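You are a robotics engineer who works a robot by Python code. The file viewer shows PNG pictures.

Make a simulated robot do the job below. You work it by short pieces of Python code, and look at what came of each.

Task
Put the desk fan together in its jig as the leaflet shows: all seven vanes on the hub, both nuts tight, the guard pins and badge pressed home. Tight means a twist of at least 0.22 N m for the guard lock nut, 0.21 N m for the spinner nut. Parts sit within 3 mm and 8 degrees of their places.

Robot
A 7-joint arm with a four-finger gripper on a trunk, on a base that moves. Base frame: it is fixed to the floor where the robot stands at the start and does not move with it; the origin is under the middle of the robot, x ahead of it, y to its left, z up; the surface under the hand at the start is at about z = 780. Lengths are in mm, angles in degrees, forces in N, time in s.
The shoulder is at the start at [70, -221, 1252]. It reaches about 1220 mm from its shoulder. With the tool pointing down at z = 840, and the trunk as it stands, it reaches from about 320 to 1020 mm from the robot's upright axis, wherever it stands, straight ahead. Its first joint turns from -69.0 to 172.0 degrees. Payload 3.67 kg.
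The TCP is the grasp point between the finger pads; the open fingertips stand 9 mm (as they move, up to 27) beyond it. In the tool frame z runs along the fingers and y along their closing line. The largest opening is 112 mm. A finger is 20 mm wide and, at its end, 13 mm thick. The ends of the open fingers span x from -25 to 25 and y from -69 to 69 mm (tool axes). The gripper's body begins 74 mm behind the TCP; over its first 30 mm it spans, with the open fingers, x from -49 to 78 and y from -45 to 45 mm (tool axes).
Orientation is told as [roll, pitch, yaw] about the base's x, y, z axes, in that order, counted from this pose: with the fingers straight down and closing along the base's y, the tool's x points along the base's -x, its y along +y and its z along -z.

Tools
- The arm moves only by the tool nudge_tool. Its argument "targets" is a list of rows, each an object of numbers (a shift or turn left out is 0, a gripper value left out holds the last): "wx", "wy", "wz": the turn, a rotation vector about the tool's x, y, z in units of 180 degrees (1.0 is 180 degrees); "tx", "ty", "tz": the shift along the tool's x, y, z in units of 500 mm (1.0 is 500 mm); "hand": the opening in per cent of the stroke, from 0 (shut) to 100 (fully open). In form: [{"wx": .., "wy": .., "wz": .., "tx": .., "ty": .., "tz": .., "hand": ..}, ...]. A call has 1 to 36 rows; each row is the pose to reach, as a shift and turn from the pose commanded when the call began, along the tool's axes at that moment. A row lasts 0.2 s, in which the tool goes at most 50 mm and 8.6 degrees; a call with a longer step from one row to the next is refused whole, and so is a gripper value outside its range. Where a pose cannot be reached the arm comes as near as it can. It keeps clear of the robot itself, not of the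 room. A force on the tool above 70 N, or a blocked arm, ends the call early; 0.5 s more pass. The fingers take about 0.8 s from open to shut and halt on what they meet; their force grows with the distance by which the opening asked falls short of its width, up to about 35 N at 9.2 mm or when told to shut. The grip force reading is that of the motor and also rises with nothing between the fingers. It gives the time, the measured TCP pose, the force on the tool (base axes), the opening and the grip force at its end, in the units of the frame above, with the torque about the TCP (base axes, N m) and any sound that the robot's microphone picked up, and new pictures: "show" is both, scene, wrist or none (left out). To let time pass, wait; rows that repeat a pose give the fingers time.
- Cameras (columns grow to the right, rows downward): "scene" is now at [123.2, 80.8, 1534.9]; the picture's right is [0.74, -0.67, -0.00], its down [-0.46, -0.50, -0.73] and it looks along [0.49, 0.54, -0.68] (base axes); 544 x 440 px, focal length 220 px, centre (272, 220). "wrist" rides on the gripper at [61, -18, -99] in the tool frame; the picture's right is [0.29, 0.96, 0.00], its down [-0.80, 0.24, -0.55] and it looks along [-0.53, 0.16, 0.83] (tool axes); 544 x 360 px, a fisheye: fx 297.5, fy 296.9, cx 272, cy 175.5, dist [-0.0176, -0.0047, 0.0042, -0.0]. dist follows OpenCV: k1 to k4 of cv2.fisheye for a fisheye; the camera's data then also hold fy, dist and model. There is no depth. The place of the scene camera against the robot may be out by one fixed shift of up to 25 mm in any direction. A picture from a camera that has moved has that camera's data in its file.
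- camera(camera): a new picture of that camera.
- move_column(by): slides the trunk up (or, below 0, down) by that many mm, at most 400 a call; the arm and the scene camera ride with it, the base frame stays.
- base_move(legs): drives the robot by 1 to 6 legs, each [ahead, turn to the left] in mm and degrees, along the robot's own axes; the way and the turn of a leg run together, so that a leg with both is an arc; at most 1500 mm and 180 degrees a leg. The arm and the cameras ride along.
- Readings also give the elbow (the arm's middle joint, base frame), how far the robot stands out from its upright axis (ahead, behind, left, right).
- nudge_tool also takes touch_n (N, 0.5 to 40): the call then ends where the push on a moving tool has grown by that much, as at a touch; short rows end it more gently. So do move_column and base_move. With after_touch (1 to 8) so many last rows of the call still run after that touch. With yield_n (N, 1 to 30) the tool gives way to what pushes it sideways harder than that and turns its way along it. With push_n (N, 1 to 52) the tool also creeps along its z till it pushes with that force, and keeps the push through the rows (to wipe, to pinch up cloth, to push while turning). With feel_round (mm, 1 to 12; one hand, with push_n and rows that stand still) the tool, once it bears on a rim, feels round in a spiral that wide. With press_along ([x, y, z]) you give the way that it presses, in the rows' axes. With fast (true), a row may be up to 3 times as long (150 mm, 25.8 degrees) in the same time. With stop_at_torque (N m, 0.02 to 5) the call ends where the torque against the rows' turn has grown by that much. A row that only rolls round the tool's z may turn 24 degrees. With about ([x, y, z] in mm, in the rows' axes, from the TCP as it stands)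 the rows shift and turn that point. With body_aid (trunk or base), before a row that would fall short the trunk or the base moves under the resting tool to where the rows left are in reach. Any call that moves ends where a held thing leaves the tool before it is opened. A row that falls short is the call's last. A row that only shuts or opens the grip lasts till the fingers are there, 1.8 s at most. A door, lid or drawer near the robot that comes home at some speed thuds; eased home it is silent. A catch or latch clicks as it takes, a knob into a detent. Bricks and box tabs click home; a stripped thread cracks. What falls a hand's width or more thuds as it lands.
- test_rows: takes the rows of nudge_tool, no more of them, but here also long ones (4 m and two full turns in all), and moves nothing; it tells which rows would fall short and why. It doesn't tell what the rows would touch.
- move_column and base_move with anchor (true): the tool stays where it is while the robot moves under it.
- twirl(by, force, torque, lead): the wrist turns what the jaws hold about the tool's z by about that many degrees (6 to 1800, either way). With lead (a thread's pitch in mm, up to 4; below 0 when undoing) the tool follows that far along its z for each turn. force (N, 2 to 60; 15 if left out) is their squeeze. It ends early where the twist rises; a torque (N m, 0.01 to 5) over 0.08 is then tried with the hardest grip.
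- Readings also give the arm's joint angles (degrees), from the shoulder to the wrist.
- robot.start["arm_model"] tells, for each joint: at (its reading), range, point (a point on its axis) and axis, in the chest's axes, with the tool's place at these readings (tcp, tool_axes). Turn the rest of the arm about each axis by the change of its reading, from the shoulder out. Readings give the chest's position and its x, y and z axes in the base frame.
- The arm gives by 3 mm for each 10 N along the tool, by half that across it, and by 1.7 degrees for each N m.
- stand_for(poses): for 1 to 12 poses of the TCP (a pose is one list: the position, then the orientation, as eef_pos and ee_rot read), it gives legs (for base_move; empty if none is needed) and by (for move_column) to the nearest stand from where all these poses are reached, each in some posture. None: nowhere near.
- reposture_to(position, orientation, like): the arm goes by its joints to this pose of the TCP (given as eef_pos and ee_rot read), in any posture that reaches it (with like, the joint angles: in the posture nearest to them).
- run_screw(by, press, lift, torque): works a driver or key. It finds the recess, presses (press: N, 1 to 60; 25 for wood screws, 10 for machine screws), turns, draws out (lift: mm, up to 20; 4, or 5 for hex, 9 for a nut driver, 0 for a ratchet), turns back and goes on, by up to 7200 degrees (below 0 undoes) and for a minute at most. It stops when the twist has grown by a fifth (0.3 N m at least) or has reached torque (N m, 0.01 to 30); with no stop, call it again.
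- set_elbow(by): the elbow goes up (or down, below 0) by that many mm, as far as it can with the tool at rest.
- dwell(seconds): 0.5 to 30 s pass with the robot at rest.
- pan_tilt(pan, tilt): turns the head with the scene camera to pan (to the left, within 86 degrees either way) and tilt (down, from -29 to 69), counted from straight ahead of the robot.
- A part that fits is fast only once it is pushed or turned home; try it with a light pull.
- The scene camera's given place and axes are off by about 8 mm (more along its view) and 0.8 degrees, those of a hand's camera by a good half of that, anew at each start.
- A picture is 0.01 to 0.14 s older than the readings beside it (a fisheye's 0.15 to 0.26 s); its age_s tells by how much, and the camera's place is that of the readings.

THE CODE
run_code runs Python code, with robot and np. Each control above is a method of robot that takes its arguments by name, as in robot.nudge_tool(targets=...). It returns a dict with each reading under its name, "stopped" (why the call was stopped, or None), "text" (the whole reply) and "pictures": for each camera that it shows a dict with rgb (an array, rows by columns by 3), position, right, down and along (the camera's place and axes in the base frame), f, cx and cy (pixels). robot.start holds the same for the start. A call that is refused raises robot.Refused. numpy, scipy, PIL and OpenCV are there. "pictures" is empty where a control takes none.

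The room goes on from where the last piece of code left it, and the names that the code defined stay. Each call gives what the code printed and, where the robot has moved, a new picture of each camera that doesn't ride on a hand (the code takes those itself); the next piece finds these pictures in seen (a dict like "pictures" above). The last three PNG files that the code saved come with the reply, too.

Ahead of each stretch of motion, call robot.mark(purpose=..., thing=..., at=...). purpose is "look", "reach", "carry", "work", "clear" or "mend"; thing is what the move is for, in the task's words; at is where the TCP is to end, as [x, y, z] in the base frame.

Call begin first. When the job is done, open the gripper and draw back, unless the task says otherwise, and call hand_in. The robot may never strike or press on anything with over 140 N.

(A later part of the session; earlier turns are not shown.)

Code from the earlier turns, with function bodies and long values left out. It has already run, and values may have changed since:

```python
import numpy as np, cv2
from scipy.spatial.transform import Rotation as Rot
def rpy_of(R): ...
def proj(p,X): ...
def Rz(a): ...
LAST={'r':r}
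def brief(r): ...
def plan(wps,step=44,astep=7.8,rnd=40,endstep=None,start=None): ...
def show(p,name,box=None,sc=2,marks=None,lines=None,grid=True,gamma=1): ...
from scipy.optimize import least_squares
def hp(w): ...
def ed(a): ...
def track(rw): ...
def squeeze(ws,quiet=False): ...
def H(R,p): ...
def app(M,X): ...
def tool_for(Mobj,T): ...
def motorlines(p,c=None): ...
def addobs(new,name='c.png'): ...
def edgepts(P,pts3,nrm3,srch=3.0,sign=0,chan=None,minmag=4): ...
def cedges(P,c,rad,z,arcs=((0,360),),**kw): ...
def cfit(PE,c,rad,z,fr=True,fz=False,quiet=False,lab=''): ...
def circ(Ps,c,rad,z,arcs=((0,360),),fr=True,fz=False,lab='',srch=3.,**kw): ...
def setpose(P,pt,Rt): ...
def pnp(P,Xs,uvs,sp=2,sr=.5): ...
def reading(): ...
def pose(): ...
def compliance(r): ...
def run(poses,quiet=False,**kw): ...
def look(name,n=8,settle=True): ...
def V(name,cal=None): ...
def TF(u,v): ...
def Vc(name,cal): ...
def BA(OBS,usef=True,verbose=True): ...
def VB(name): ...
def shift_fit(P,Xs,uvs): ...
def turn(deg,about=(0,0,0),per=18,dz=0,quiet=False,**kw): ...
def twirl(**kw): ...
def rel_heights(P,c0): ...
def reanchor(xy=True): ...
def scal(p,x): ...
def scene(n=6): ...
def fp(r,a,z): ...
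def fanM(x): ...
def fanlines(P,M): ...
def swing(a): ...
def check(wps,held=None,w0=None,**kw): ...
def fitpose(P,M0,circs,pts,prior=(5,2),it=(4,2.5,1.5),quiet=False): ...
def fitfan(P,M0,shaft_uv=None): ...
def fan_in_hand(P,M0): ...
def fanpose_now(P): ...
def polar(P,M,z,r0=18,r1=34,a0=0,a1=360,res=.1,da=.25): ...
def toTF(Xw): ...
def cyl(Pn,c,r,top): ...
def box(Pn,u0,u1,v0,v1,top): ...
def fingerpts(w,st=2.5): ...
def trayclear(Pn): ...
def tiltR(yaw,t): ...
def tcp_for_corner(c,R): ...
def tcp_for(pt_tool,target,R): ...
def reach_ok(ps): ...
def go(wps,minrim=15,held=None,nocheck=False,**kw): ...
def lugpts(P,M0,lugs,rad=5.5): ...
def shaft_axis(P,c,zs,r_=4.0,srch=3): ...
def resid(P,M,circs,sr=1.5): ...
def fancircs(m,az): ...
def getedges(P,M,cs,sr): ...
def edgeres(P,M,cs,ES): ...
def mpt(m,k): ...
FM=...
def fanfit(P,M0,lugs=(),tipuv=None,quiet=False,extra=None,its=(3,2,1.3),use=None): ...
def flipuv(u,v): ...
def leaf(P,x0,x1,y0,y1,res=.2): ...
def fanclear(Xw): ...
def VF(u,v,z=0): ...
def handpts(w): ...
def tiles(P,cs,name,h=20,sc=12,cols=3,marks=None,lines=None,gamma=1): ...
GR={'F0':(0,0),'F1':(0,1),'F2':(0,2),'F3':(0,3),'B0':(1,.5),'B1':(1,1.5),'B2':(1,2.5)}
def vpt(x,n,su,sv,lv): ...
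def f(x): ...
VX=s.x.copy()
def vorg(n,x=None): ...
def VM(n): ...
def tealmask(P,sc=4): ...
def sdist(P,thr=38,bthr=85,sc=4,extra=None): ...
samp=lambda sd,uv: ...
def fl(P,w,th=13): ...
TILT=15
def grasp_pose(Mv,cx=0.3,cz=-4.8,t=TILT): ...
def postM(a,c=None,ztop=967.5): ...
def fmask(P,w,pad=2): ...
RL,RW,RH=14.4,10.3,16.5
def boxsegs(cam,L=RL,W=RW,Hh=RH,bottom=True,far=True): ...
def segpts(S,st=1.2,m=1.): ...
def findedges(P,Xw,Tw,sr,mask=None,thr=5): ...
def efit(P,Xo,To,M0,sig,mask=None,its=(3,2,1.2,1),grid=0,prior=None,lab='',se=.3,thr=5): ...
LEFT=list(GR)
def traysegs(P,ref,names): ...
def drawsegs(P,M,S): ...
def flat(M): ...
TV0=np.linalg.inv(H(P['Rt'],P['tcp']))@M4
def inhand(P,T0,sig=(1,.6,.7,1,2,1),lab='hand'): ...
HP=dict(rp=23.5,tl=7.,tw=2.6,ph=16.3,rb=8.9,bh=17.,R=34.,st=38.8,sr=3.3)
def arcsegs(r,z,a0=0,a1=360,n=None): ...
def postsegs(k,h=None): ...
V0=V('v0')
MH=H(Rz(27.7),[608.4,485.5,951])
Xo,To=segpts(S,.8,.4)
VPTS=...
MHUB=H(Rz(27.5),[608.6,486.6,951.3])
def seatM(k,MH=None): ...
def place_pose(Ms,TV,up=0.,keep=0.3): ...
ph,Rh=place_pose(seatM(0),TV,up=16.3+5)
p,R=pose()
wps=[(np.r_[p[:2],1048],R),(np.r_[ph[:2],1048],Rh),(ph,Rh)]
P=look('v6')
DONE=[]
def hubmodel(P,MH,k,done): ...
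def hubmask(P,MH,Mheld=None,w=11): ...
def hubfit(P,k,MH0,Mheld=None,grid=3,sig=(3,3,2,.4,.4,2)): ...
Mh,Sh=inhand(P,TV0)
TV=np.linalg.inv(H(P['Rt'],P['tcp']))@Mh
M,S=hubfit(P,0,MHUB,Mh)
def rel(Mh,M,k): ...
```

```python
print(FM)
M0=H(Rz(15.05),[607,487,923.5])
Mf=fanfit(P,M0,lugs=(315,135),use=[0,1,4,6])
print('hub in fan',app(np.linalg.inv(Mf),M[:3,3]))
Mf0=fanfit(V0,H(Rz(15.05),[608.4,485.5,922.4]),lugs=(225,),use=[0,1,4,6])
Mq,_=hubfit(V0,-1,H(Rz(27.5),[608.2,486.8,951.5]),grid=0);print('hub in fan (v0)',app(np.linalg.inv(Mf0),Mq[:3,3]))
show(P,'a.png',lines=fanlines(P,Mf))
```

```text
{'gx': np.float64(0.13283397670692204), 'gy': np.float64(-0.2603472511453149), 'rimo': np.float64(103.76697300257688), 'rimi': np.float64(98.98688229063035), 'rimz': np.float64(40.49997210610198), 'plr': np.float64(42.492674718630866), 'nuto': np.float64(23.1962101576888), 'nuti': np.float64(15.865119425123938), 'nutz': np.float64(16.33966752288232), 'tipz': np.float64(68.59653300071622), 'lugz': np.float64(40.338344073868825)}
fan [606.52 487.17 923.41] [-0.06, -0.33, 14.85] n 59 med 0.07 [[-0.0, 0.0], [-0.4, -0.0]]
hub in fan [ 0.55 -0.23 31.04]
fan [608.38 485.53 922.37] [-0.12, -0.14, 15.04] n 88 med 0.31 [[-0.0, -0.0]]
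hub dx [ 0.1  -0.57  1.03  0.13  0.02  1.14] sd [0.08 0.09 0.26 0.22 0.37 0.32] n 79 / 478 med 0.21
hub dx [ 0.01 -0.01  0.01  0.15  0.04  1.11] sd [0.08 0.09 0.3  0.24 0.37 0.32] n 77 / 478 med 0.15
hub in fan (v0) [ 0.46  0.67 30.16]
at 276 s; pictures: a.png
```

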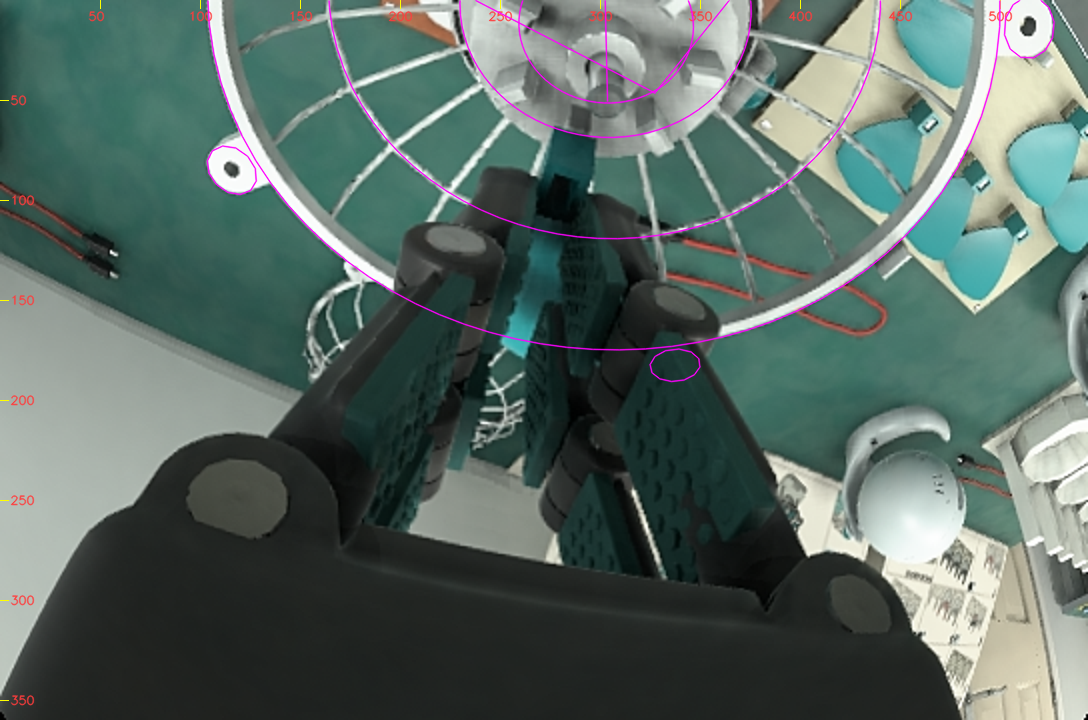

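```python
def hubS(x):
    h=dict(rp=x[4],tl=x[5],tw=x[6],ph=x[7]-x[2]);
    return np.array(sum([postsegs(k,h) for k in range(7)],[])+arcsegs(x[8],x[9]-x[2])+arcsegs(x[10],0))
def hubX(x):
    S=hubS(x);t=np.array([.2,.5,.8]);Xo=(S[:,0,None]+(S[:,1]-S[:,0])[:,None]*t[None,:,None]).reshape(-1,3);To=np.repeat(S[:,1]-S[:,0],3,0);To/=np.linalg.norm(To,axis=1)[:,None]
    T=H(Rz(x[3]),x[:3]);return app(T,Xo),To@T[:3,:3].T
x=np.array([.3,0,30,12.7,23.5,7,2.6,46.3,8.9,47,33.5]);VV=[(V0,Mf0,hubmask(V0,Mq,None,77)),(P,Mf,hubmask(P,M,Mh))]
for sr in(2.5,1.5,1,1):
    Xo,To=hubX(x);E=[findedges(Q,app(Mx,Xo),To@Mx[:3,:3].T,sr,mk,4) for Q,Mx,mk in VV]
    def f(y):
        Xo,_=hubX(y);return np.concatenate([((proj(Q,app(H(np.eye(3),dd)@Mx,Xo[ok]))-e[ok])*n[ok]).sum(1)/.3 for (Q,Mx,mk),(e,n,ok),dd in zip(VV,E,(y[11:14],-y[11:14]))]+[y[11:14]/.15])
    s=least_squares(f,np.r_[x[:11],0,0,0],loss='cauchy');x=s.x;print(x,np.median(np.abs(s.fun))*.3)
print(np.sqrt(np.diag(np.linalg.inv(s.jac.T@s.jac))))
```

```text
[ 0.5  -0.06 30.59 12.82 23.43  7.21  3.02 47.11  8.87 47.68 33.87 -0.01  0.19 -0.15] 0.30261255827139155
[ 0.55 -0.09 30.65 12.83 23.4   7.16  3.11 47.2   8.88 47.68 33.88  0.01  0.15 -0.03] 0.2787052681083752
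[ 0.56 -0.11 30.73 12.88 23.37  7.12  3.11 47.28  8.89 47.7  33.84  0.02  0.11 -0.01] 0.2479313242021652
[ 0.57 -0.12 30.77 12.86 23.36  7.11  3.14 47.3   8.9  47.68 33.82  0.02  0.11 -0.  ] 0.24174407965726719
[0.06 0.2  0.58 0.08 0.11 0.07 0.07 0.51 0.04 0.5  0.15 0.14 0.06 0.09]
at 276 s; pictures: none, as the robot has not moved
```

```python
HP.update(rp=23.42,tl=7.1,tw=3.05,ph=16.4,R=33.8)
def seatT(k): return H(Rz(360/7*k),Rz(360/7*k)@[23.45,0,16.5])
def rel(Mh,M,k,quiet=False):
    T=np.linalg.inv(M@seatT(k))@Mh
    if not quiet:print('slot mouth vs post top',app(T,np.array([0,0,-RH])),'root top vs seat',T[:3,3],'rot',Rot.from_matrix(T[:3,:3]).as_rotvec(degrees=True))
    return T
def measure(name,k,MH0,grid=2,lugs=None,pic=True):
    global TV
    P=look(name)
    Mh,Sh=inhand(P,TV0);TV=np.linalg.inv(H(P['Rt'],P['tcp']))@Mh
    M,S=hubfit(P,k,flat(MH0),Mh,grid=grid)
    T=rel(Mh,M,k);print('hub',M[:3,3],round(np.degrees(np.arctan2(M[1,0],M[0,0])),2))
    if pic:show(P,'b.png',box=(225,0,385,125),sc=6,lines=drawsegs(P,M,S)+drawsegs(P,Mh,Sh),gamma=.8)
    return P,M,Mh,T
p,R=pose();d=Rz(27.9)@np.array([-1.35,1.44,0])
r=run([(p+d*.6,R),(p+d,R)])
P,M,Mh,T=measure('v7',0,M)
Mf=fanfit(P,Mf,lugs=(315,135),use=[0,1,4,6]);print(app(np.linalg.inv(Mf),M[:3,3]))
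```

```text
t 276.3 pos [644.6, 506.0, 1016.2] rot [0.0, -16.4, 27.7] F [0.4, -0.5, -0.3] M [-0.03, -0.03, -0.02] w 10.5 gf 22.4 q [131, 44, 36, 122, -93, -49, 68] stop None
   > joints allow a turn about the tool's z of: [100.0, -240.0]
   cmd [ 642.73  505.92 1017.11] [0.0, -16.73, 27.5] read-cmd [2.13, -0.42, -0.72, -0.12, 0.29, 0.2]
hand dx [-0.12 -0.39  0.29  0.35  1.9   0.35] sd [0.32 0.15 0.57 0.55 0.53 0.86] n 58 / 63 med 0.13
hub dx [ 0.77  0.21 -1.48 -0.11 -0.75 -0.06] sd [0.1  0.04 0.19 0.12 0.14 0.11] n 277 / 456 med 0.24
hub dx [ 0.03  0.   -0.04 -0.12 -0.77 -0.04] sd [0.1  0.04 0.19 0.12 0.14 0.11] n 277 / 456 med 0.25
slot mouth vs post top [-0.61 -0.21  2.97] root top vs seat [-0.19 -0.33 19.47] rot [0.44 1.46 0.19]
hub [607.54 487.64 952.92] 27.88
fan [606.72 487.4  922.87] [-0.14, -0.27, 14.84] n 58 med 0.32 [[0.0, -0.0], [-0.4, 0.0]]
[ 0.99 -0.05 30.05]
at 277 s; pictures: scene, b.png
```

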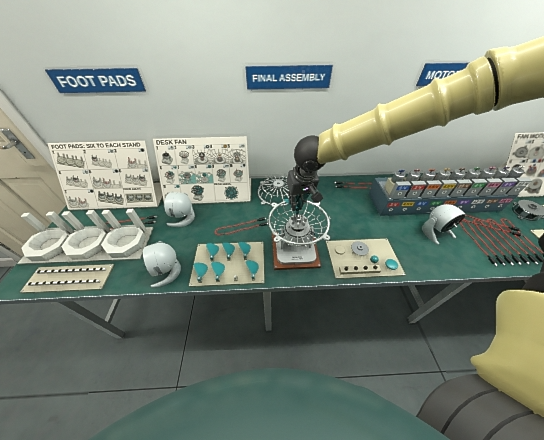

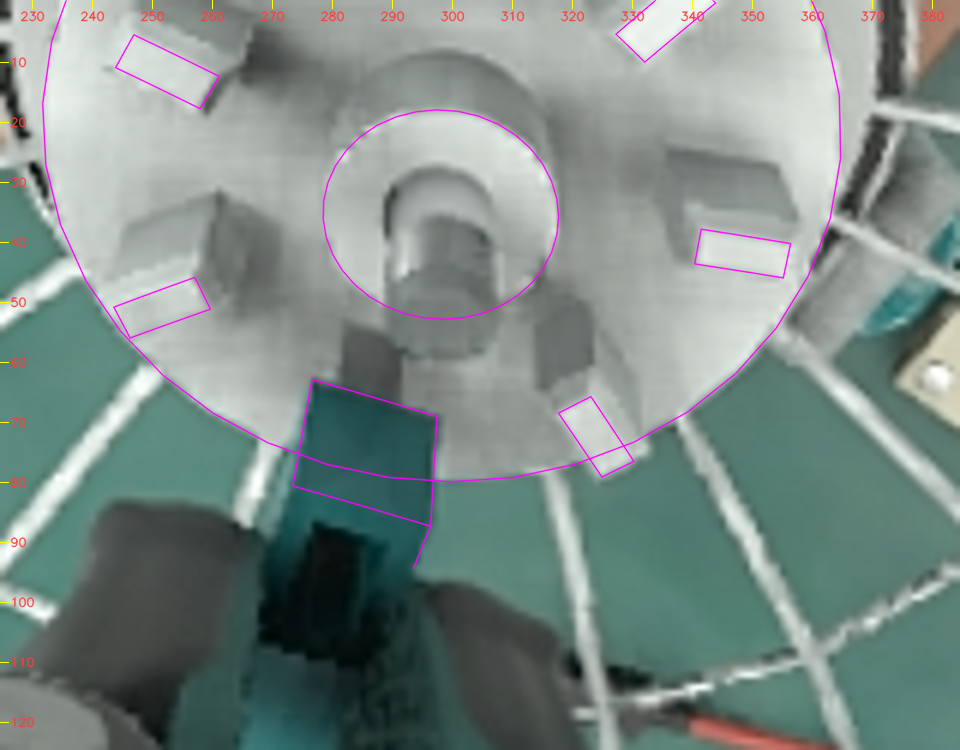

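```python
p,R=pose();d=Rz(27.9)@np.array([.45,.2,0])
r=run([(p+d+[0,0,-z],R) for z in(1.5,3.5,5.5,8,11,14,16.5,18.5,20,21)],touch_n=4)
M0=M.copy()
P,M,Mh,T=measure('v8',0,M0);brief(LAST['r']);show(P,'a.png',gamma=.8)
```

```text
t 279.1 pos [644.1, 506.9, 996.8] rot [0.0, -16.4, 27.7] F [0.3, 2.0, 3.6] M [-0.01, 0.12, 0.0] w 10.5 gf 22.7 q [129, 43, 35, 122, -95, -48, 69] stop None
   > joints allow a turn about the tool's z of: [100.0, -240.0]
   cmd [643.03 506.3  996.11] [0.0, -16.73, 27.5] read-cmd [1.46, 0.41, 1.19, -0.12, 0.33, 0.21]
hand dx [ 0.01 -0.22  0.24  0.31  0.01  0.51] sd [0.34 0.15 0.6  0.62 0.57 0.84] n 50 / 63 med 0.24
hub dx [-0.14 -0.63 -1.32  0.42  0.83  1.51] sd [0.08 0.04 0.13 0.11 0.15 0.09] n 263 / 456 med 0.26
hub dx [-0.1   0.02 -0.04  0.55  1.17  1.56] sd [0.08 0.04 0.12 0.1  0.14 0.09] n 277 / 456 med 0.25
slot mouth vs post top [  0.5    0.14 -15.92] root top vs seat [-0.18  0.24  0.57] rot [-0.3  -2.37 -1.21]
hub [607.61 487.   951.56] 29.45
t 279.7 pos [644.2, 506.8, 996.7] rot [0.0, -16.3, 27.6] F [0.4, 0.6, 3.1] M [-0.01, 0.09, -0.01] w 10.5 gf 23.0 q [129, 43, 35, 122, -95, -48, 69] stop None
   > mean force: [0.32, 0.89, 3.26]
at 280 s; pictures: scene, b.png, a.png
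```

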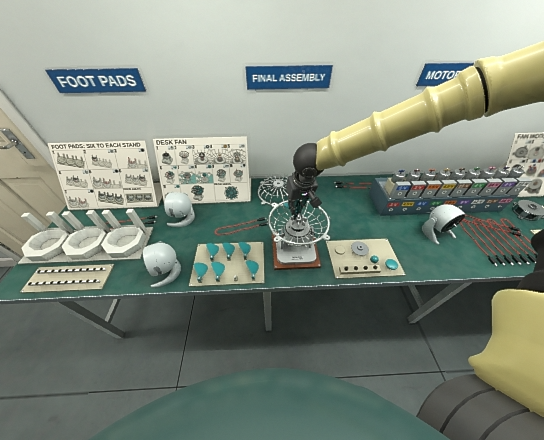

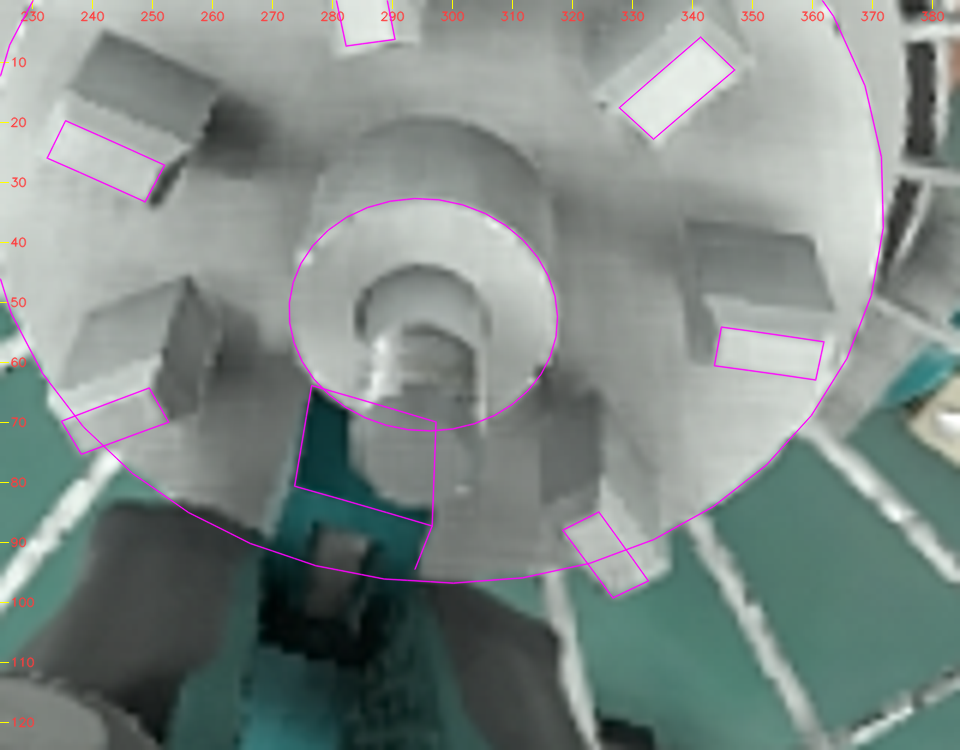

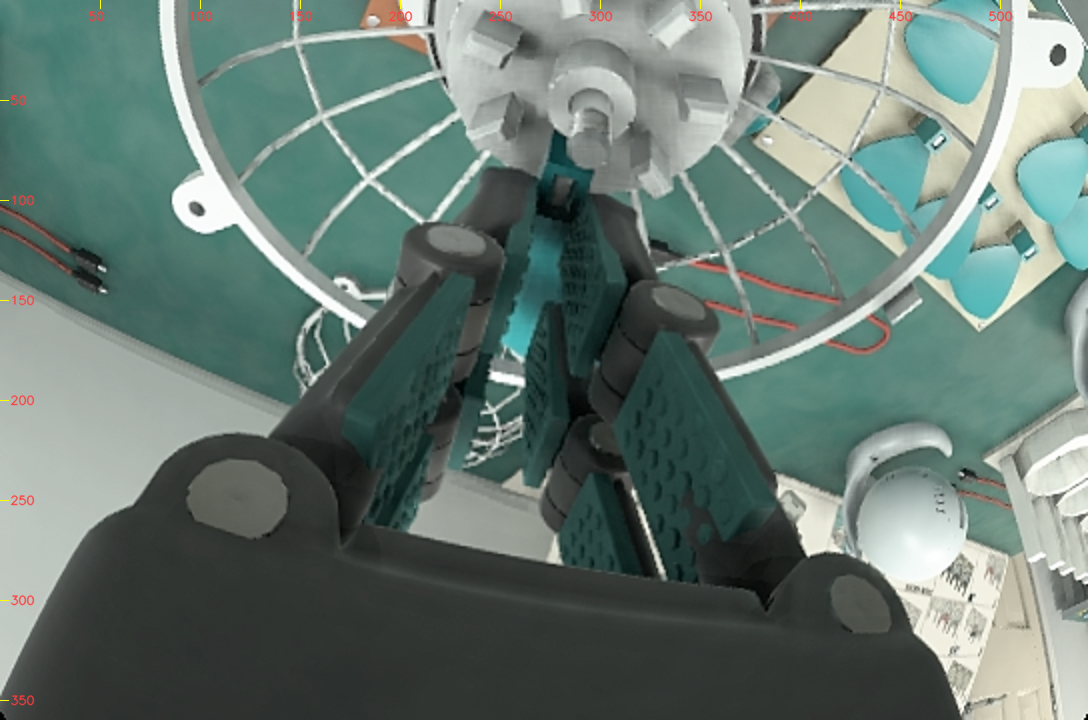

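```python
DONE.append(0);LEFT.remove('F1');MHUB=H(Rz(29.3),[608.0,487.2,951.8])
VX[7]=810.2
def pedsegs(P,ref):
    Mi=np.linalg.inv(VM(ref));S=[];l,w=VX[9]/2,VX[10]/2;zb=784.5-809.12;zt=-16.5
    for n in GR:
        T=Mi@VM(n);S+=[app(T,np.array(s,float)) for s in(((-l,-w,zb),(-l,w,zb)),((-l,w,zb),(-l,w,zt)),((-l,-w,zb),(-l,-w,zt)))][:1]
        if n not in LEFT: S+=[app(T,np.array(s,float)) for s in(((-l,-w,zt),(-l,w,zt)),)]
    return np.array(S)
def trayfit(P,n,M0,grid=3,w=None,skip=False):
    S=np.concatenate([traysegs(P,n,[m for m in LEFT if not(skip and m==n)]).reshape(-1,2,3),pedsegs(P,n)]);Xo,To=segpts(S)
    M=efit(P,Xo,To,M0,[2,2,1.5,.3,.3,.3],fmask(P,w or P['w']),grid=grid,lab='tray',its=(2.5,1.5,1.2,1))
    cor=app(np.linalg.inv(flat(M)),P['tcp']+P['Rt']@[25,0,26.9]);print('finger corner in vane frame',cor)
    return M,S,cor
def release_to_next(n,thing,nxt,wopen=15):
    p,R=pose();yaw0=YAW['y'];pg,Rg=grasp_pose(VM(n))
    robot.mark(purpose='clear',thing=thing,at=[float(p[0]),float(p[1]),1025.])
    r=run([(p,R,hp(wopen-3)),(p,R,hp(wopen)),(p+[0,0,4],R),(p+[0,0,14],R)])
    robot.mark(purpose='reach',thing=nxt,at=[float(x) for x in pg])
    p,R=pose();wps=[(np.r_[p[:2],1040],R)];m=int(abs(yaw0-15)//60)+1
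    for i in range(1,m+1): wps.append((np.r_[p[:2]+(pg[:2]-p[:2])*i/m,1040],tiltR(yaw0+(15-yaw0)*i/m,TILT),hp(24)))
    wps.append((pg+[0,0,4],Rg,hp(24)))
    return wps
YAW={'y':27.5}
wps=release_to_next('F0','first vane','second vane')
P=look('v9');show(P,'a.png',box=(200,0,400,200),sc=5,gamma=.8)
check(wps,rnd=30,endstep=4)
```

```text
t 281.4 pos [642.7, 506.8, 1008.5] rot [0.1, -16.5, 27.6] F [-0.1, 0.2, 0.2] M [0.01, -0.02, 0.01] w 15.0 gf 0.0 q [131, 43, 35, 122, -94, -48, 69] stop None
   > joints allow a turn about the tool's z of: [100.0, -240.0]
   cmd [ 643.03  506.3  1010.11] [0.0, -16.73, 27.5] read-cmd [-0.06, 0.2, -1.72, -0.01, 0.27, 0.2]
14 rows; clearance rim/stand/shaft [25.79 39.75 12.51] at end [ 25.79  39.75 134.73] lowest 809.1
at 282 s; pictures: scene, a.png
```

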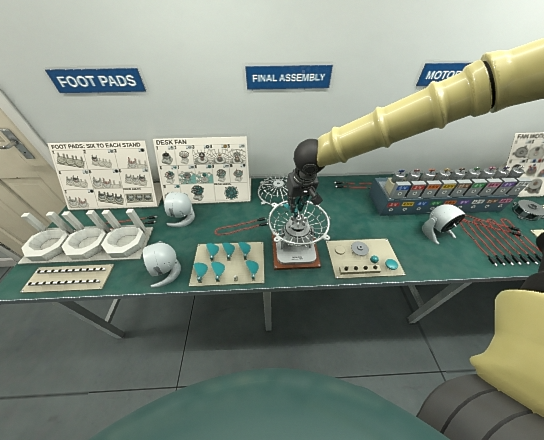

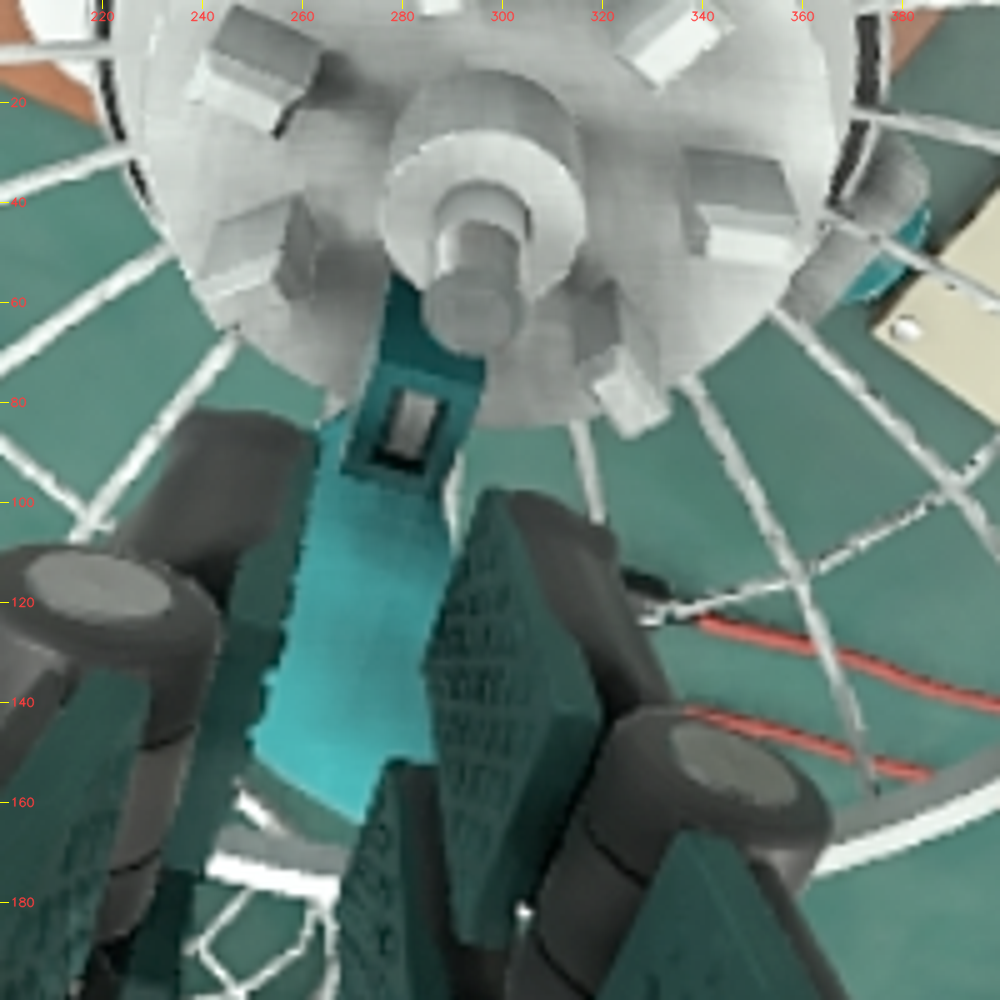

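```python
r=go(wps,rnd=30,endstep=4)
P=look('v10');M,S,cor=trayfit(P,'F0',VM('F0'))
uv=proj(P,M[:3,3]);show(P,'b.png',box=(uv[0]-45,uv[1]-45,uv[0]+45,uv[1]+40),sc=7,lines=drawsegs(P,M,S)+fl(P,P['w']),gamma=.7);show(P,'a.png',lines=drawsegs(P,M,S))
```

```text
14 rows; clearance rim/stand/shaft [25.79 39.75 12.51] at end [ 25.79  39.75 134.73] lowest 809.1
t 284.9 pos [465.4, 620.9, 840.8] rot [0.0, -14.9, 14.9] F [-0.2, -0.1, -0.1] M [0.02, 0.04, 0.02] w 24.1 gf 0.0 q [112, 19, 39, 127, -117, -51, 124] stop None
   > joints allow a turn about the tool's z of: [100.0, -170.0]
   cmd [465.62 620.49 841.85] [0.0, -15.0, 14.98] read-cmd [-0.06, 0.92, -0.87, 0.01, 0.09, 0.0]
tray dx [-0.99  0.58  0.76  0.31  0.11  0.22] sd [0.17 0.06 0.34 0.11 0.13 0.05] n 229 / 394 med 0.25
finger corner in vane frame [ 1.29 -0.59 -1.56]
at 285 s; pictures: scene, b.png, a.png
```

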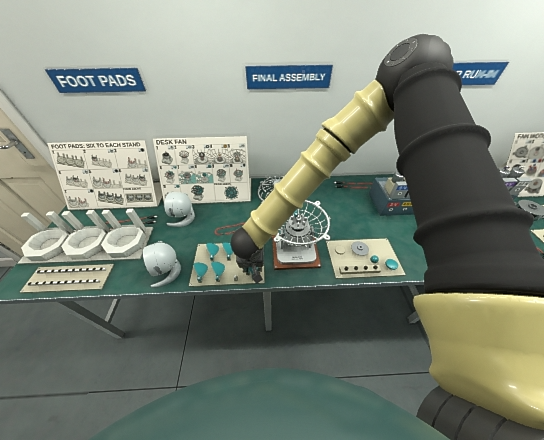

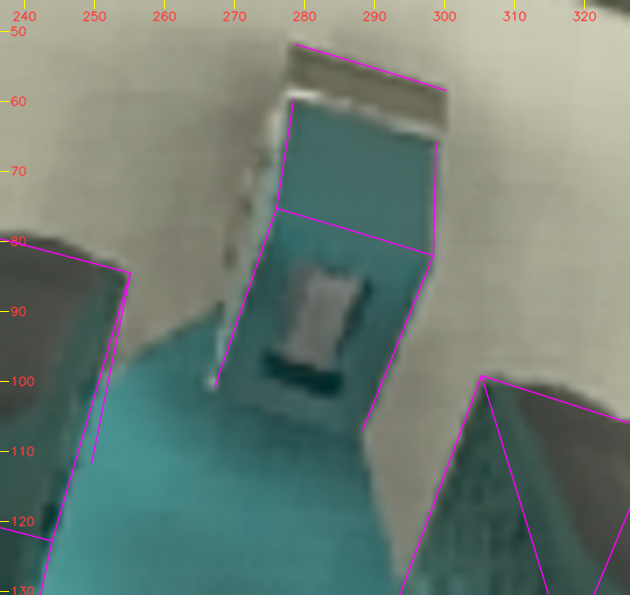

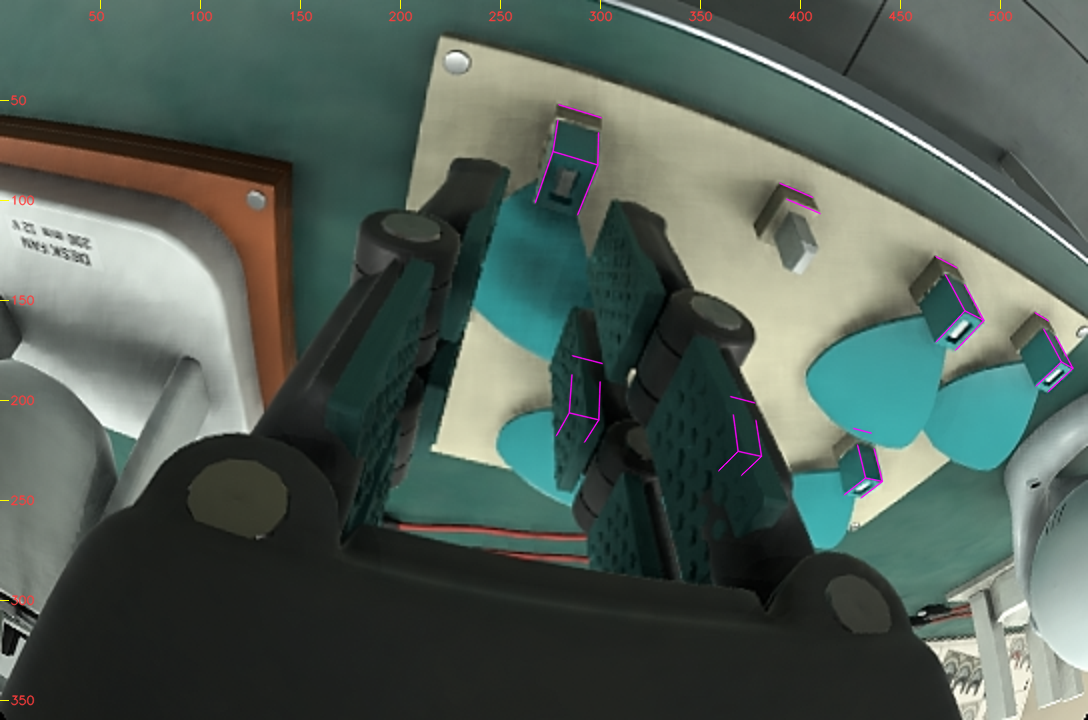

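```python
def pick(n,M,cor,name,want=(0.4,-0.05,-4.8)):
    global TV0,TV
    p,R=pose();d=Rz(15)@(np.array(want)-cor);assert np.abs(d[:2]).max()<4 and -7<d[2]<0
    r=run([(p+d*[1,1,.6],R,hp(20)),(p+d,R,hp(16)),(p+d,R,hp(11)),(p+d,R,hp(7)),(p+d,R,hp(3.5))])
    P=look(name,settle=False);M4,S,cor=trayfit(P,n,flat(M),grid=0,w=11)
    TV0=np.linalg.inv(H(P['Rt'],P['tcp']))@M4;Mh,Sh=inhand(P,TV0);TV=np.linalg.inv(H(P['Rt'],P['tcp']))@Mh;print('TV0',TV0[:3,3],'TV',TV[:3,3])
    uv=proj(P,Mh[:3,3]);show(P,'a.png',box=(uv[0]-45,uv[1]-45,uv[0]+45,uv[1]+40),sc=7,lines=drawsegs(P,Mh,Sh),gamma=.7)
    assert 9<r['gripper_width']<11.5 and r['grip_force']>15
    return r
r=pick('F0',M,cor,'v11')
```

```text
t 287.3 pos [464.2, 620.5, 838.4] rot [-0.1, -14.7, 14.8] F [-0.7, -0.2, -0.2] M [0.0, 0.02, 0.03] w 10.4 gf 21.4 q [111, 19, 39, 127, -117, -51, 124] stop None
   > mean force: [-0.94, 1.46, 0.55]
   > joints allow a turn about the tool's z of: [100.0, -170.0]
   cmd [464.62 620.77 838.61] [0.0, -15.0, 14.98] read-cmd [-0.2, -0.35, 0.22, -0.15, 0.31, -0.14]
tray dx [-0.26 -0.09 -0.65  0.3  -0.11  0.11] sd [0.17 0.07 0.31 0.11 0.12 0.05] n 218 / 394 med 0.23
finger corner in vane frame [ 0.66  0.04 -4.15]
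hand dx [ 0.34  0.    0.55 -0.37  2.54  0.01] sd [0.31 0.14 0.57 0.52 0.46 0.78] n 62 / 63 med 0.13
TV0 [24.56 -0.04 22.72] TV [24.09 -0.04 22.27]
at 287 s; pictures: scene, a.png
```

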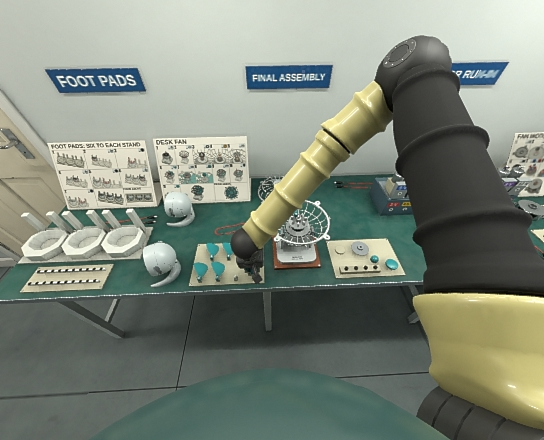

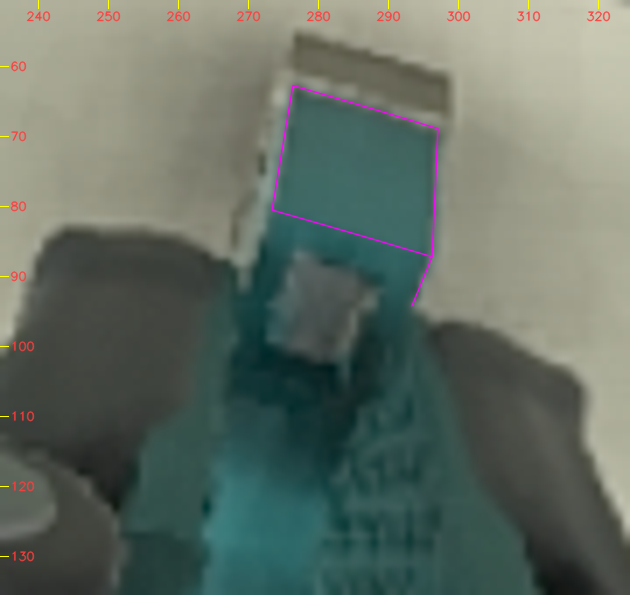

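```python
def carry(k,n,thing,gap=6,zc=1052,side=0.):
    a=np.degrees(np.arctan2(MHUB[1,0],MHUB[0,0]))+360/7*k
    if a>250:a-=360
    YAW['y']=a
    Ms=flat(MHUB)@seatT(k);ph,Rh=place_pose(Ms,TV,up=16.4+gap);pf,_=place_pose(Ms,TV)
    t=np.degrees(np.arccos(-Rh[2,2]))
    p,R=pose();m=int(abs(a-15)//60)+1
    pre=[(p+side*ed(105)+[0,0,z],R,None) for z in(2.5,7,14,24)]
    wps=[(np.r_[p[:2],zc],tiltR(15+(a-15)*.0,TILT))]
    for i in range(1,m+1): wps.append((np.r_[p[:2]+(ph[:2]-p[:2])*i/m,zc],tiltR(15+(a-15)*i/m,t)))
    wps.append((ph,Rh))
    mc=check(wps,held=app(TV,VPTS),rnd=25,endstep=4);assert mc[0]>6 and mc[2]>5
    ps=pre+plan(wps,rnd=25,endstep=4,start=pre[-1][:2]);assert reach_ok(ps)
    robot.mark(purpose='carry',thing=thing,at=[float(x) for x in pf])
    r=run(ps);assert not r['stopped'] and 'out of reach' not in r['text']
    LEFT.remove(n);return r
r=carry(1,'F0','second vane')
P,M,Mh,T=measure('v12',1,MHUB,grid=3);show(P,'a.png',gamma=.8)
```

```text
18 rows; clearance rim/stand/shaft [ 9.03 40.87 11.09] at end [ 9.03 41.59 11.09] lowest 791.5
t 291.9 pos [614.5, 527.3, 1018.5] rot [0.0, -16.7, 80.5] F [-0.6, -0.4, -0.6] M [-0.01, -0.03, -0.01] w 10.4 gf 21.5 q [126, 49, 42, 121, -80, -47, 4] stop None
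   > joints allow a turn about the tool's z of: [290.0, -170.0]
   cmd [ 614.43  526.98 1018.96] [0.0, -16.7, 80.73] read-cmd [0.51, 0.42, -0.3, 0.04, 0.0, -0.15]
hand dx [ 0.34  0.03  0.51 -0.23  2.32  0.24] sd [0.31 0.14 0.57 0.51 0.47 0.8 ] n 62 / 63 med 0.13
hub dx [0.22 0.77 0.85 0.2  1.05 0.32] sd [0.04 0.11 0.22 0.15 0.14 0.11] n 270 / 480 med 0.27
hub dx [ 0.    0.05 -0.1   0.23  1.04  0.28] sd [0.05 0.11 0.22 0.15 0.14 0.12] n 274 / 480 med 0.27
slot mouth vs post top [-0.92 -0.02  5.31] root top vs seat [-0.91  0.24 21.8 ] rot [-0.9   0.04  0.29]
hub [607.79 488.02 952.55] 29.58
at 292 s; pictures: scene, b.png, a.png
```

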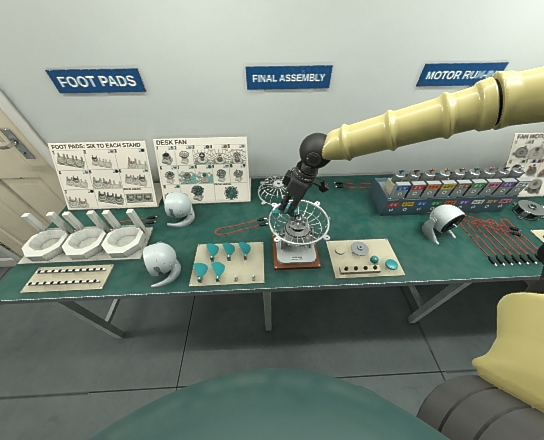

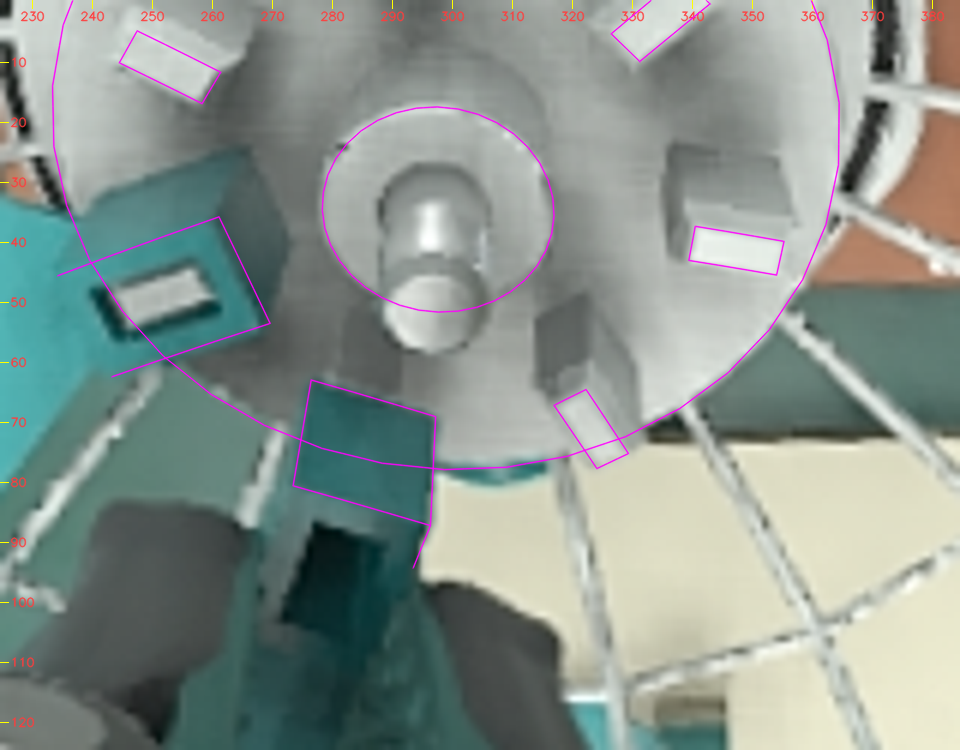

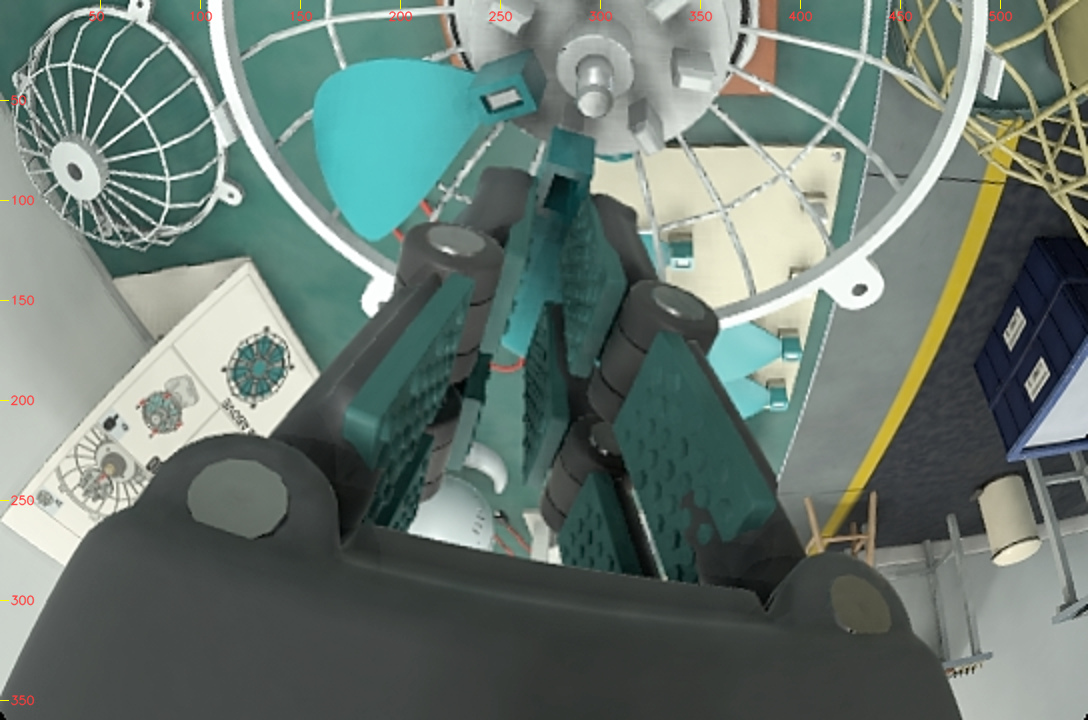

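```python
def insert(k,M,T,name,extra=1.3,bias=(0.1,0)):
    mo=app(T,np.array([0,0,-RH]));a=YAW['y'];p,R=pose()
    d=Rz(a)@np.array([bias[0]-mo[0],bias[1]-mo[1],0]);g=mo[2]
    zs=[max(g-2.5,g*.3),g,g+2,g+4.5,g+8,g+11.5,g+14,g+15.7,g+16.5+extra]
    r=run([(p+d+[0,0,-z],R) for z in zs],touch_n=4)
    P=look(name)
    M2,S=hubfit(P,k,flat(M),H(P['Rt'],P['tcp'])@TV,grid=2);Mh=H(P['Rt'],P['tcp'])@TV
    T2=rel(Mh,M2,k);print('hub',M2[:3,3],round(np.degrees(np.arctan2(M2[1,0],M2[0,0])),2),'F',LAST['r']['text'].split('mean force:')[-1][:24])
    show(P,'b.png',box=(215,10,375,135),sc=6,lines=drawsegs(P,M2,S),gamma=.7)
    return P,M2,T2
P,M,T=insert(1,M,T,'v13')
```

```text
t 294.9 pos [616.4, 527.6, 998.4] rot [0.0, -16.6, 80.5] F [-0.5, -1.5, 0.6] M [-0.08, 0.0, -0.02] w 10.4 gf 21.0 q [125, 48, 41, 120, -81, -45, 4] stop stopped in row 9: the force on the tool changed by as much as was asked; the commanded pose now lies on the row's line, as far along as the tool got
   > joints allow a turn about the tool's z of: [290.0, -170.0]
   > stopped in row 9: the force on the tool changed by as much as was asked; the commanded pose now lies on the row's line, as far along as the tool got
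   cmd [614.57 527.99 998.38] [0.0, -16.7, 80.73] read-cmd [1.8, -0.45, 0.0, -0.06, 0.03, -0.25]
hub dx [ 0.    0.11  0.75 -0.03  0.48 -0.12] sd [0.04 0.08 0.14 0.13 0.12 0.09] n 272 / 480 med 0.27
hub dx [ 0.02  0.    0.03 -0.03  0.43 -0.11] sd [0.04 0.08 0.13 0.13 0.12 0.09] n 273 / 480 med 0.25
slot mouth vs post top [  0.18  -0.37 -16.12] root top vs seat [ 0.24 -0.3   0.38] rot [-0.26  0.21  0.39]
hub [607.76 488.13 953.33] 29.47 F  [-0.46, -2.22, 0.88]
mo
at 295 s; pictures: scene, b.png
```

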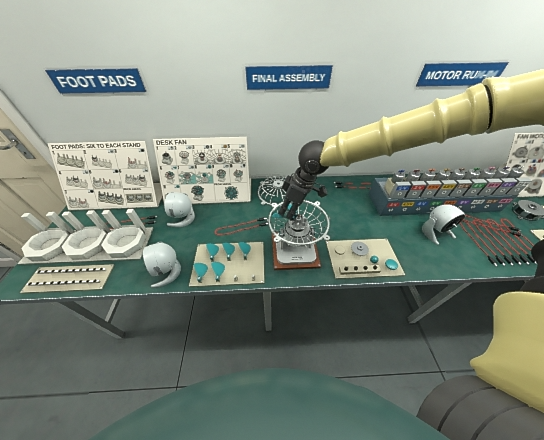

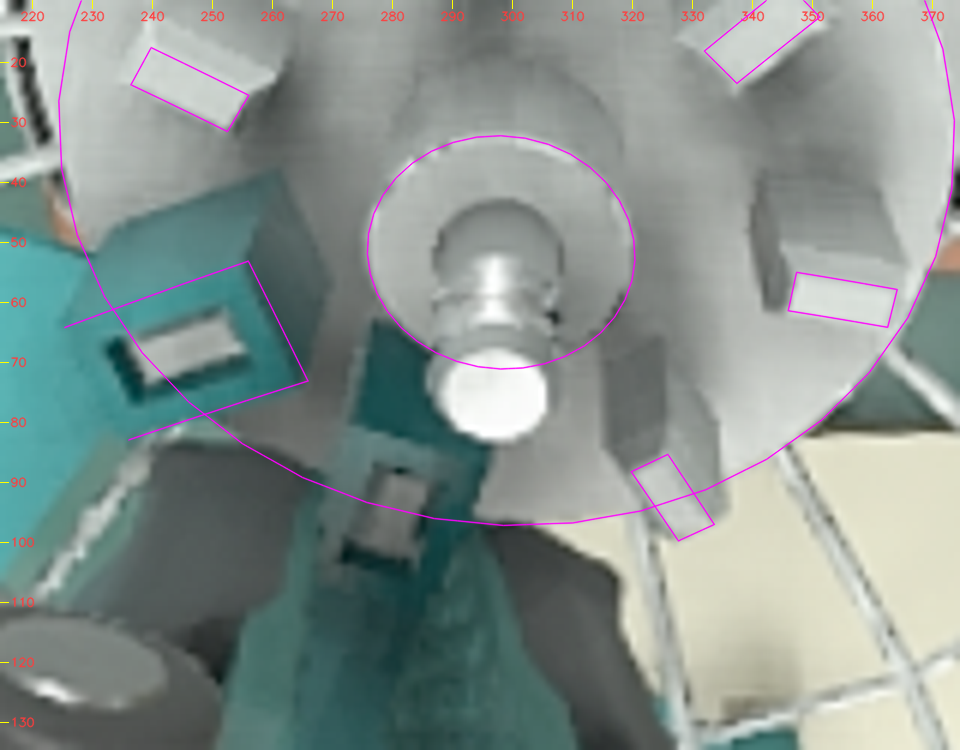

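```python
def release_go(n,thing,nxt,name,wopen=14):
    p,R=pose();yaw0=YAW['y'];pg,Rg=grasp_pose(VM(n));t0=np.degrees(np.arccos(-R[2,2]))
    robot.mark(purpose='clear',thing=thing,at=[float(p[0]),float(p[1]),float(p[2]+14)])
    r=squeeze([wopen]);assert r['gripper_width']>12.5
    pre=[(p+[0,0,4],R,None),(p+[0,0,14],R,None)]
    wps=[(np.r_[p[:2],1045],R)];m=int(abs(yaw0-15)//60)+1
    for i in range(1,m+1): wps.append((np.r_[p[:2]+(pg[:2]-p[:2])*i/m,1045],tiltR(yaw0+(15-yaw0)*i/m,TILT),hp(24)))
    wps.append((pg+[0,0,4],Rg,hp(24)))
    mc=check(wps,rnd=25,endstep=4);assert mc[0]>12 and mc[2]>5
    ps=pre+plan(wps,rnd=25,endstep=4,start=pre[-1][:2]);assert reach_ok(ps)
    robot.mark(purpose='reach',thing=nxt,at=[float(x) for x in pg])
    r=run(ps);assert not r['stopped'] and 'out of reach' not in r['text']
    P=look(name);M,S,cor=trayfit(P,n,VM(n))
    show(P,'a.png',lines=drawsegs(P,M,S))
    uv=proj(P,M[:3,3]);show(P,'b.png',box=(uv[0]-45,uv[1]-45,uv[0]+45,uv[1]+40),sc=6,lines=drawsegs(P,M,S)+fl(P,P['w']),gamma=.7)
    return P,M,cor
def booked(k,M):
    global MHUB
    DONE.append(k);MHUB=H(Rz(np.degrees(np.arctan2(M[1,0],M[0,0]))),[607.9,487.7,952.4])
booked(1,M)
P,M,cor=release_go('F2','second vane','third vane','v14')
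```

```text
t 296.0 pos [616.9, 527.3, 998.2] rot [0.0, -16.6, 80.5] F [0.3, -0.2, 0.5] M [0.01, -0.02, -0.03] w 13.5 gf 0.0 q [125, 48, 41, 120, -81, -45, 4] stop None
   > mean force: [-0.23, -0.6, -0.15]
   > joints allow a turn about the tool's z of: [290.0, -170.0]
18 rows; clearance rim/stand/shaft [23.72 46.39 13.05] at end [145.68 156.68 251.68] lowest 809.1
t 300.4 pos [433.0, 743.3, 838.6] rot [-0.3, -14.9, 14.9] F [-0.7, -0.4, -0.6] M [0.02, -0.01, 0.0] w 23.6 gf 0.1 q [114, 0, 40, 117, -104, -44, 127] stop None
   > joints allow a turn about the tool's z of: [90.0, -150.0]
   cmd [432.55 744.06 841.85] [-0.0, -15.0, 14.98] read-cmd [0.79, -0.67, -2.52, -0.24, 0.03, -0.05]
tray dx [-2.22  1.03  1.81  0.26  0.18  0.04] sd [0.07 0.05 0.14 0.09 0.17 0.04] n 199 / 347 med 0.23
finger corner in vane frame [ 2.52 -1.03 -2.61]
at 301 s; pictures: scene, a.png, b.png
```

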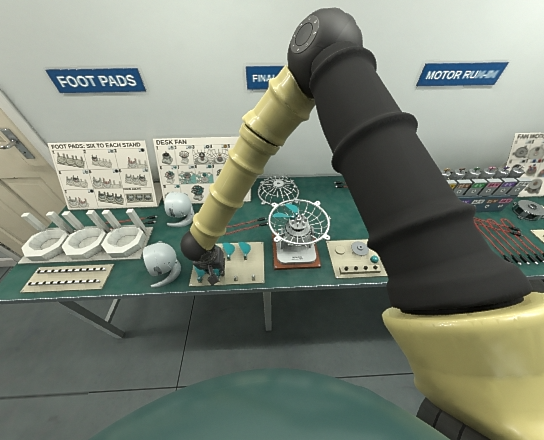

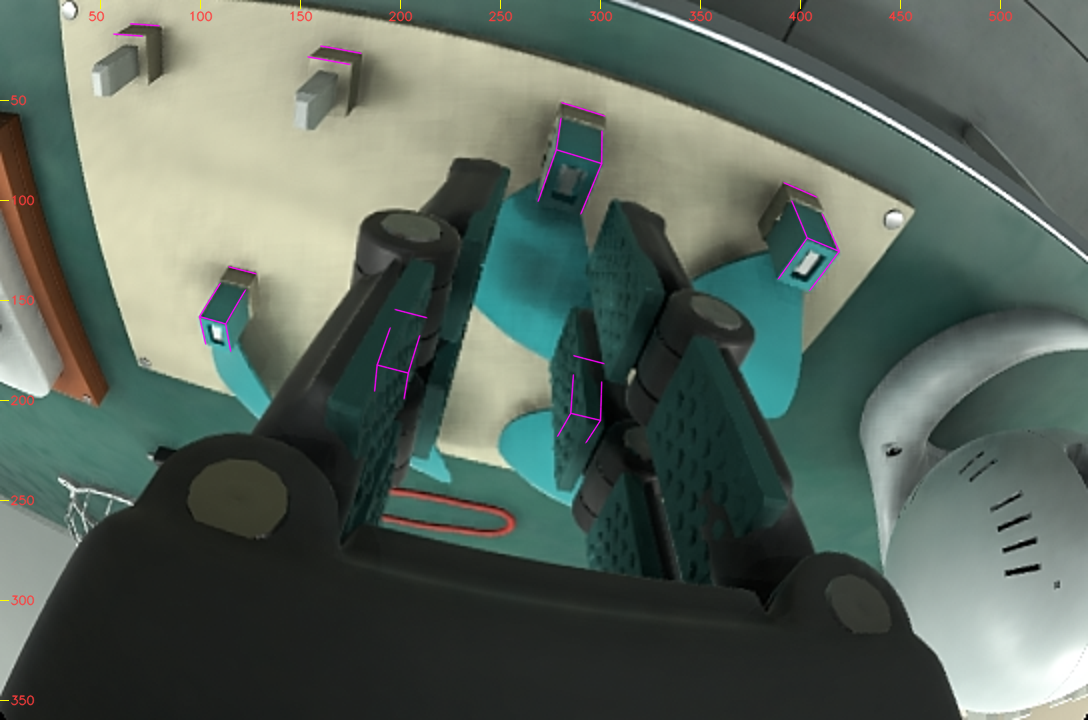

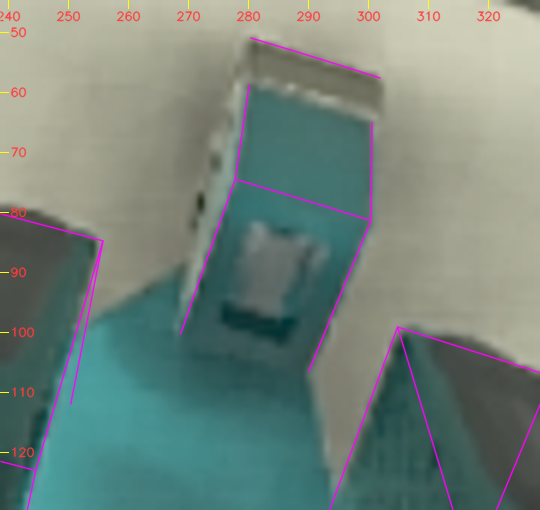

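```python
r=pick('F2',M,cor,'v15')
```

```text
t 302.7 pos [429.0, 744.6, 838.6] rot [-0.3, -14.9, 14.9] F [-0.4, 1.5, 0.5] M [0.03, 0.02, -0.03] w 10.5 gf 21.7 q [114, 0, 40, 117, -105, -44, 127] stop None
   > mean force: [-0.56, 0.02, 0.43]
   > joints allow a turn about the tool's z of: [90.0, -150.0]
   cmd [430.25 744.46 839.67] [-0.0, -15.0, 14.98] read-cmd [-1.21, -0.01, -0.73, -0.17, 0.03, -0.04]
tray dx [ 0.68 -0.28 -0.24  0.42  0.18  0.13] sd [0.07 0.06 0.14 0.1  0.16 0.04] n 182 / 347 med 0.2
finger corner in vane frame [-0.27  0.23 -4.56]
hand dx [ 0.15 -0.01  0.5  -0.13  2.43  0.11] sd [0.32 0.14 0.56 0.49 0.5  0.8 ] n 63 / 63 med 0.15
TV0 [23.55 -0.23 22.56] TV [23.27 -0.24 22.12]
at 303 s; pictures: scene, a.png
```

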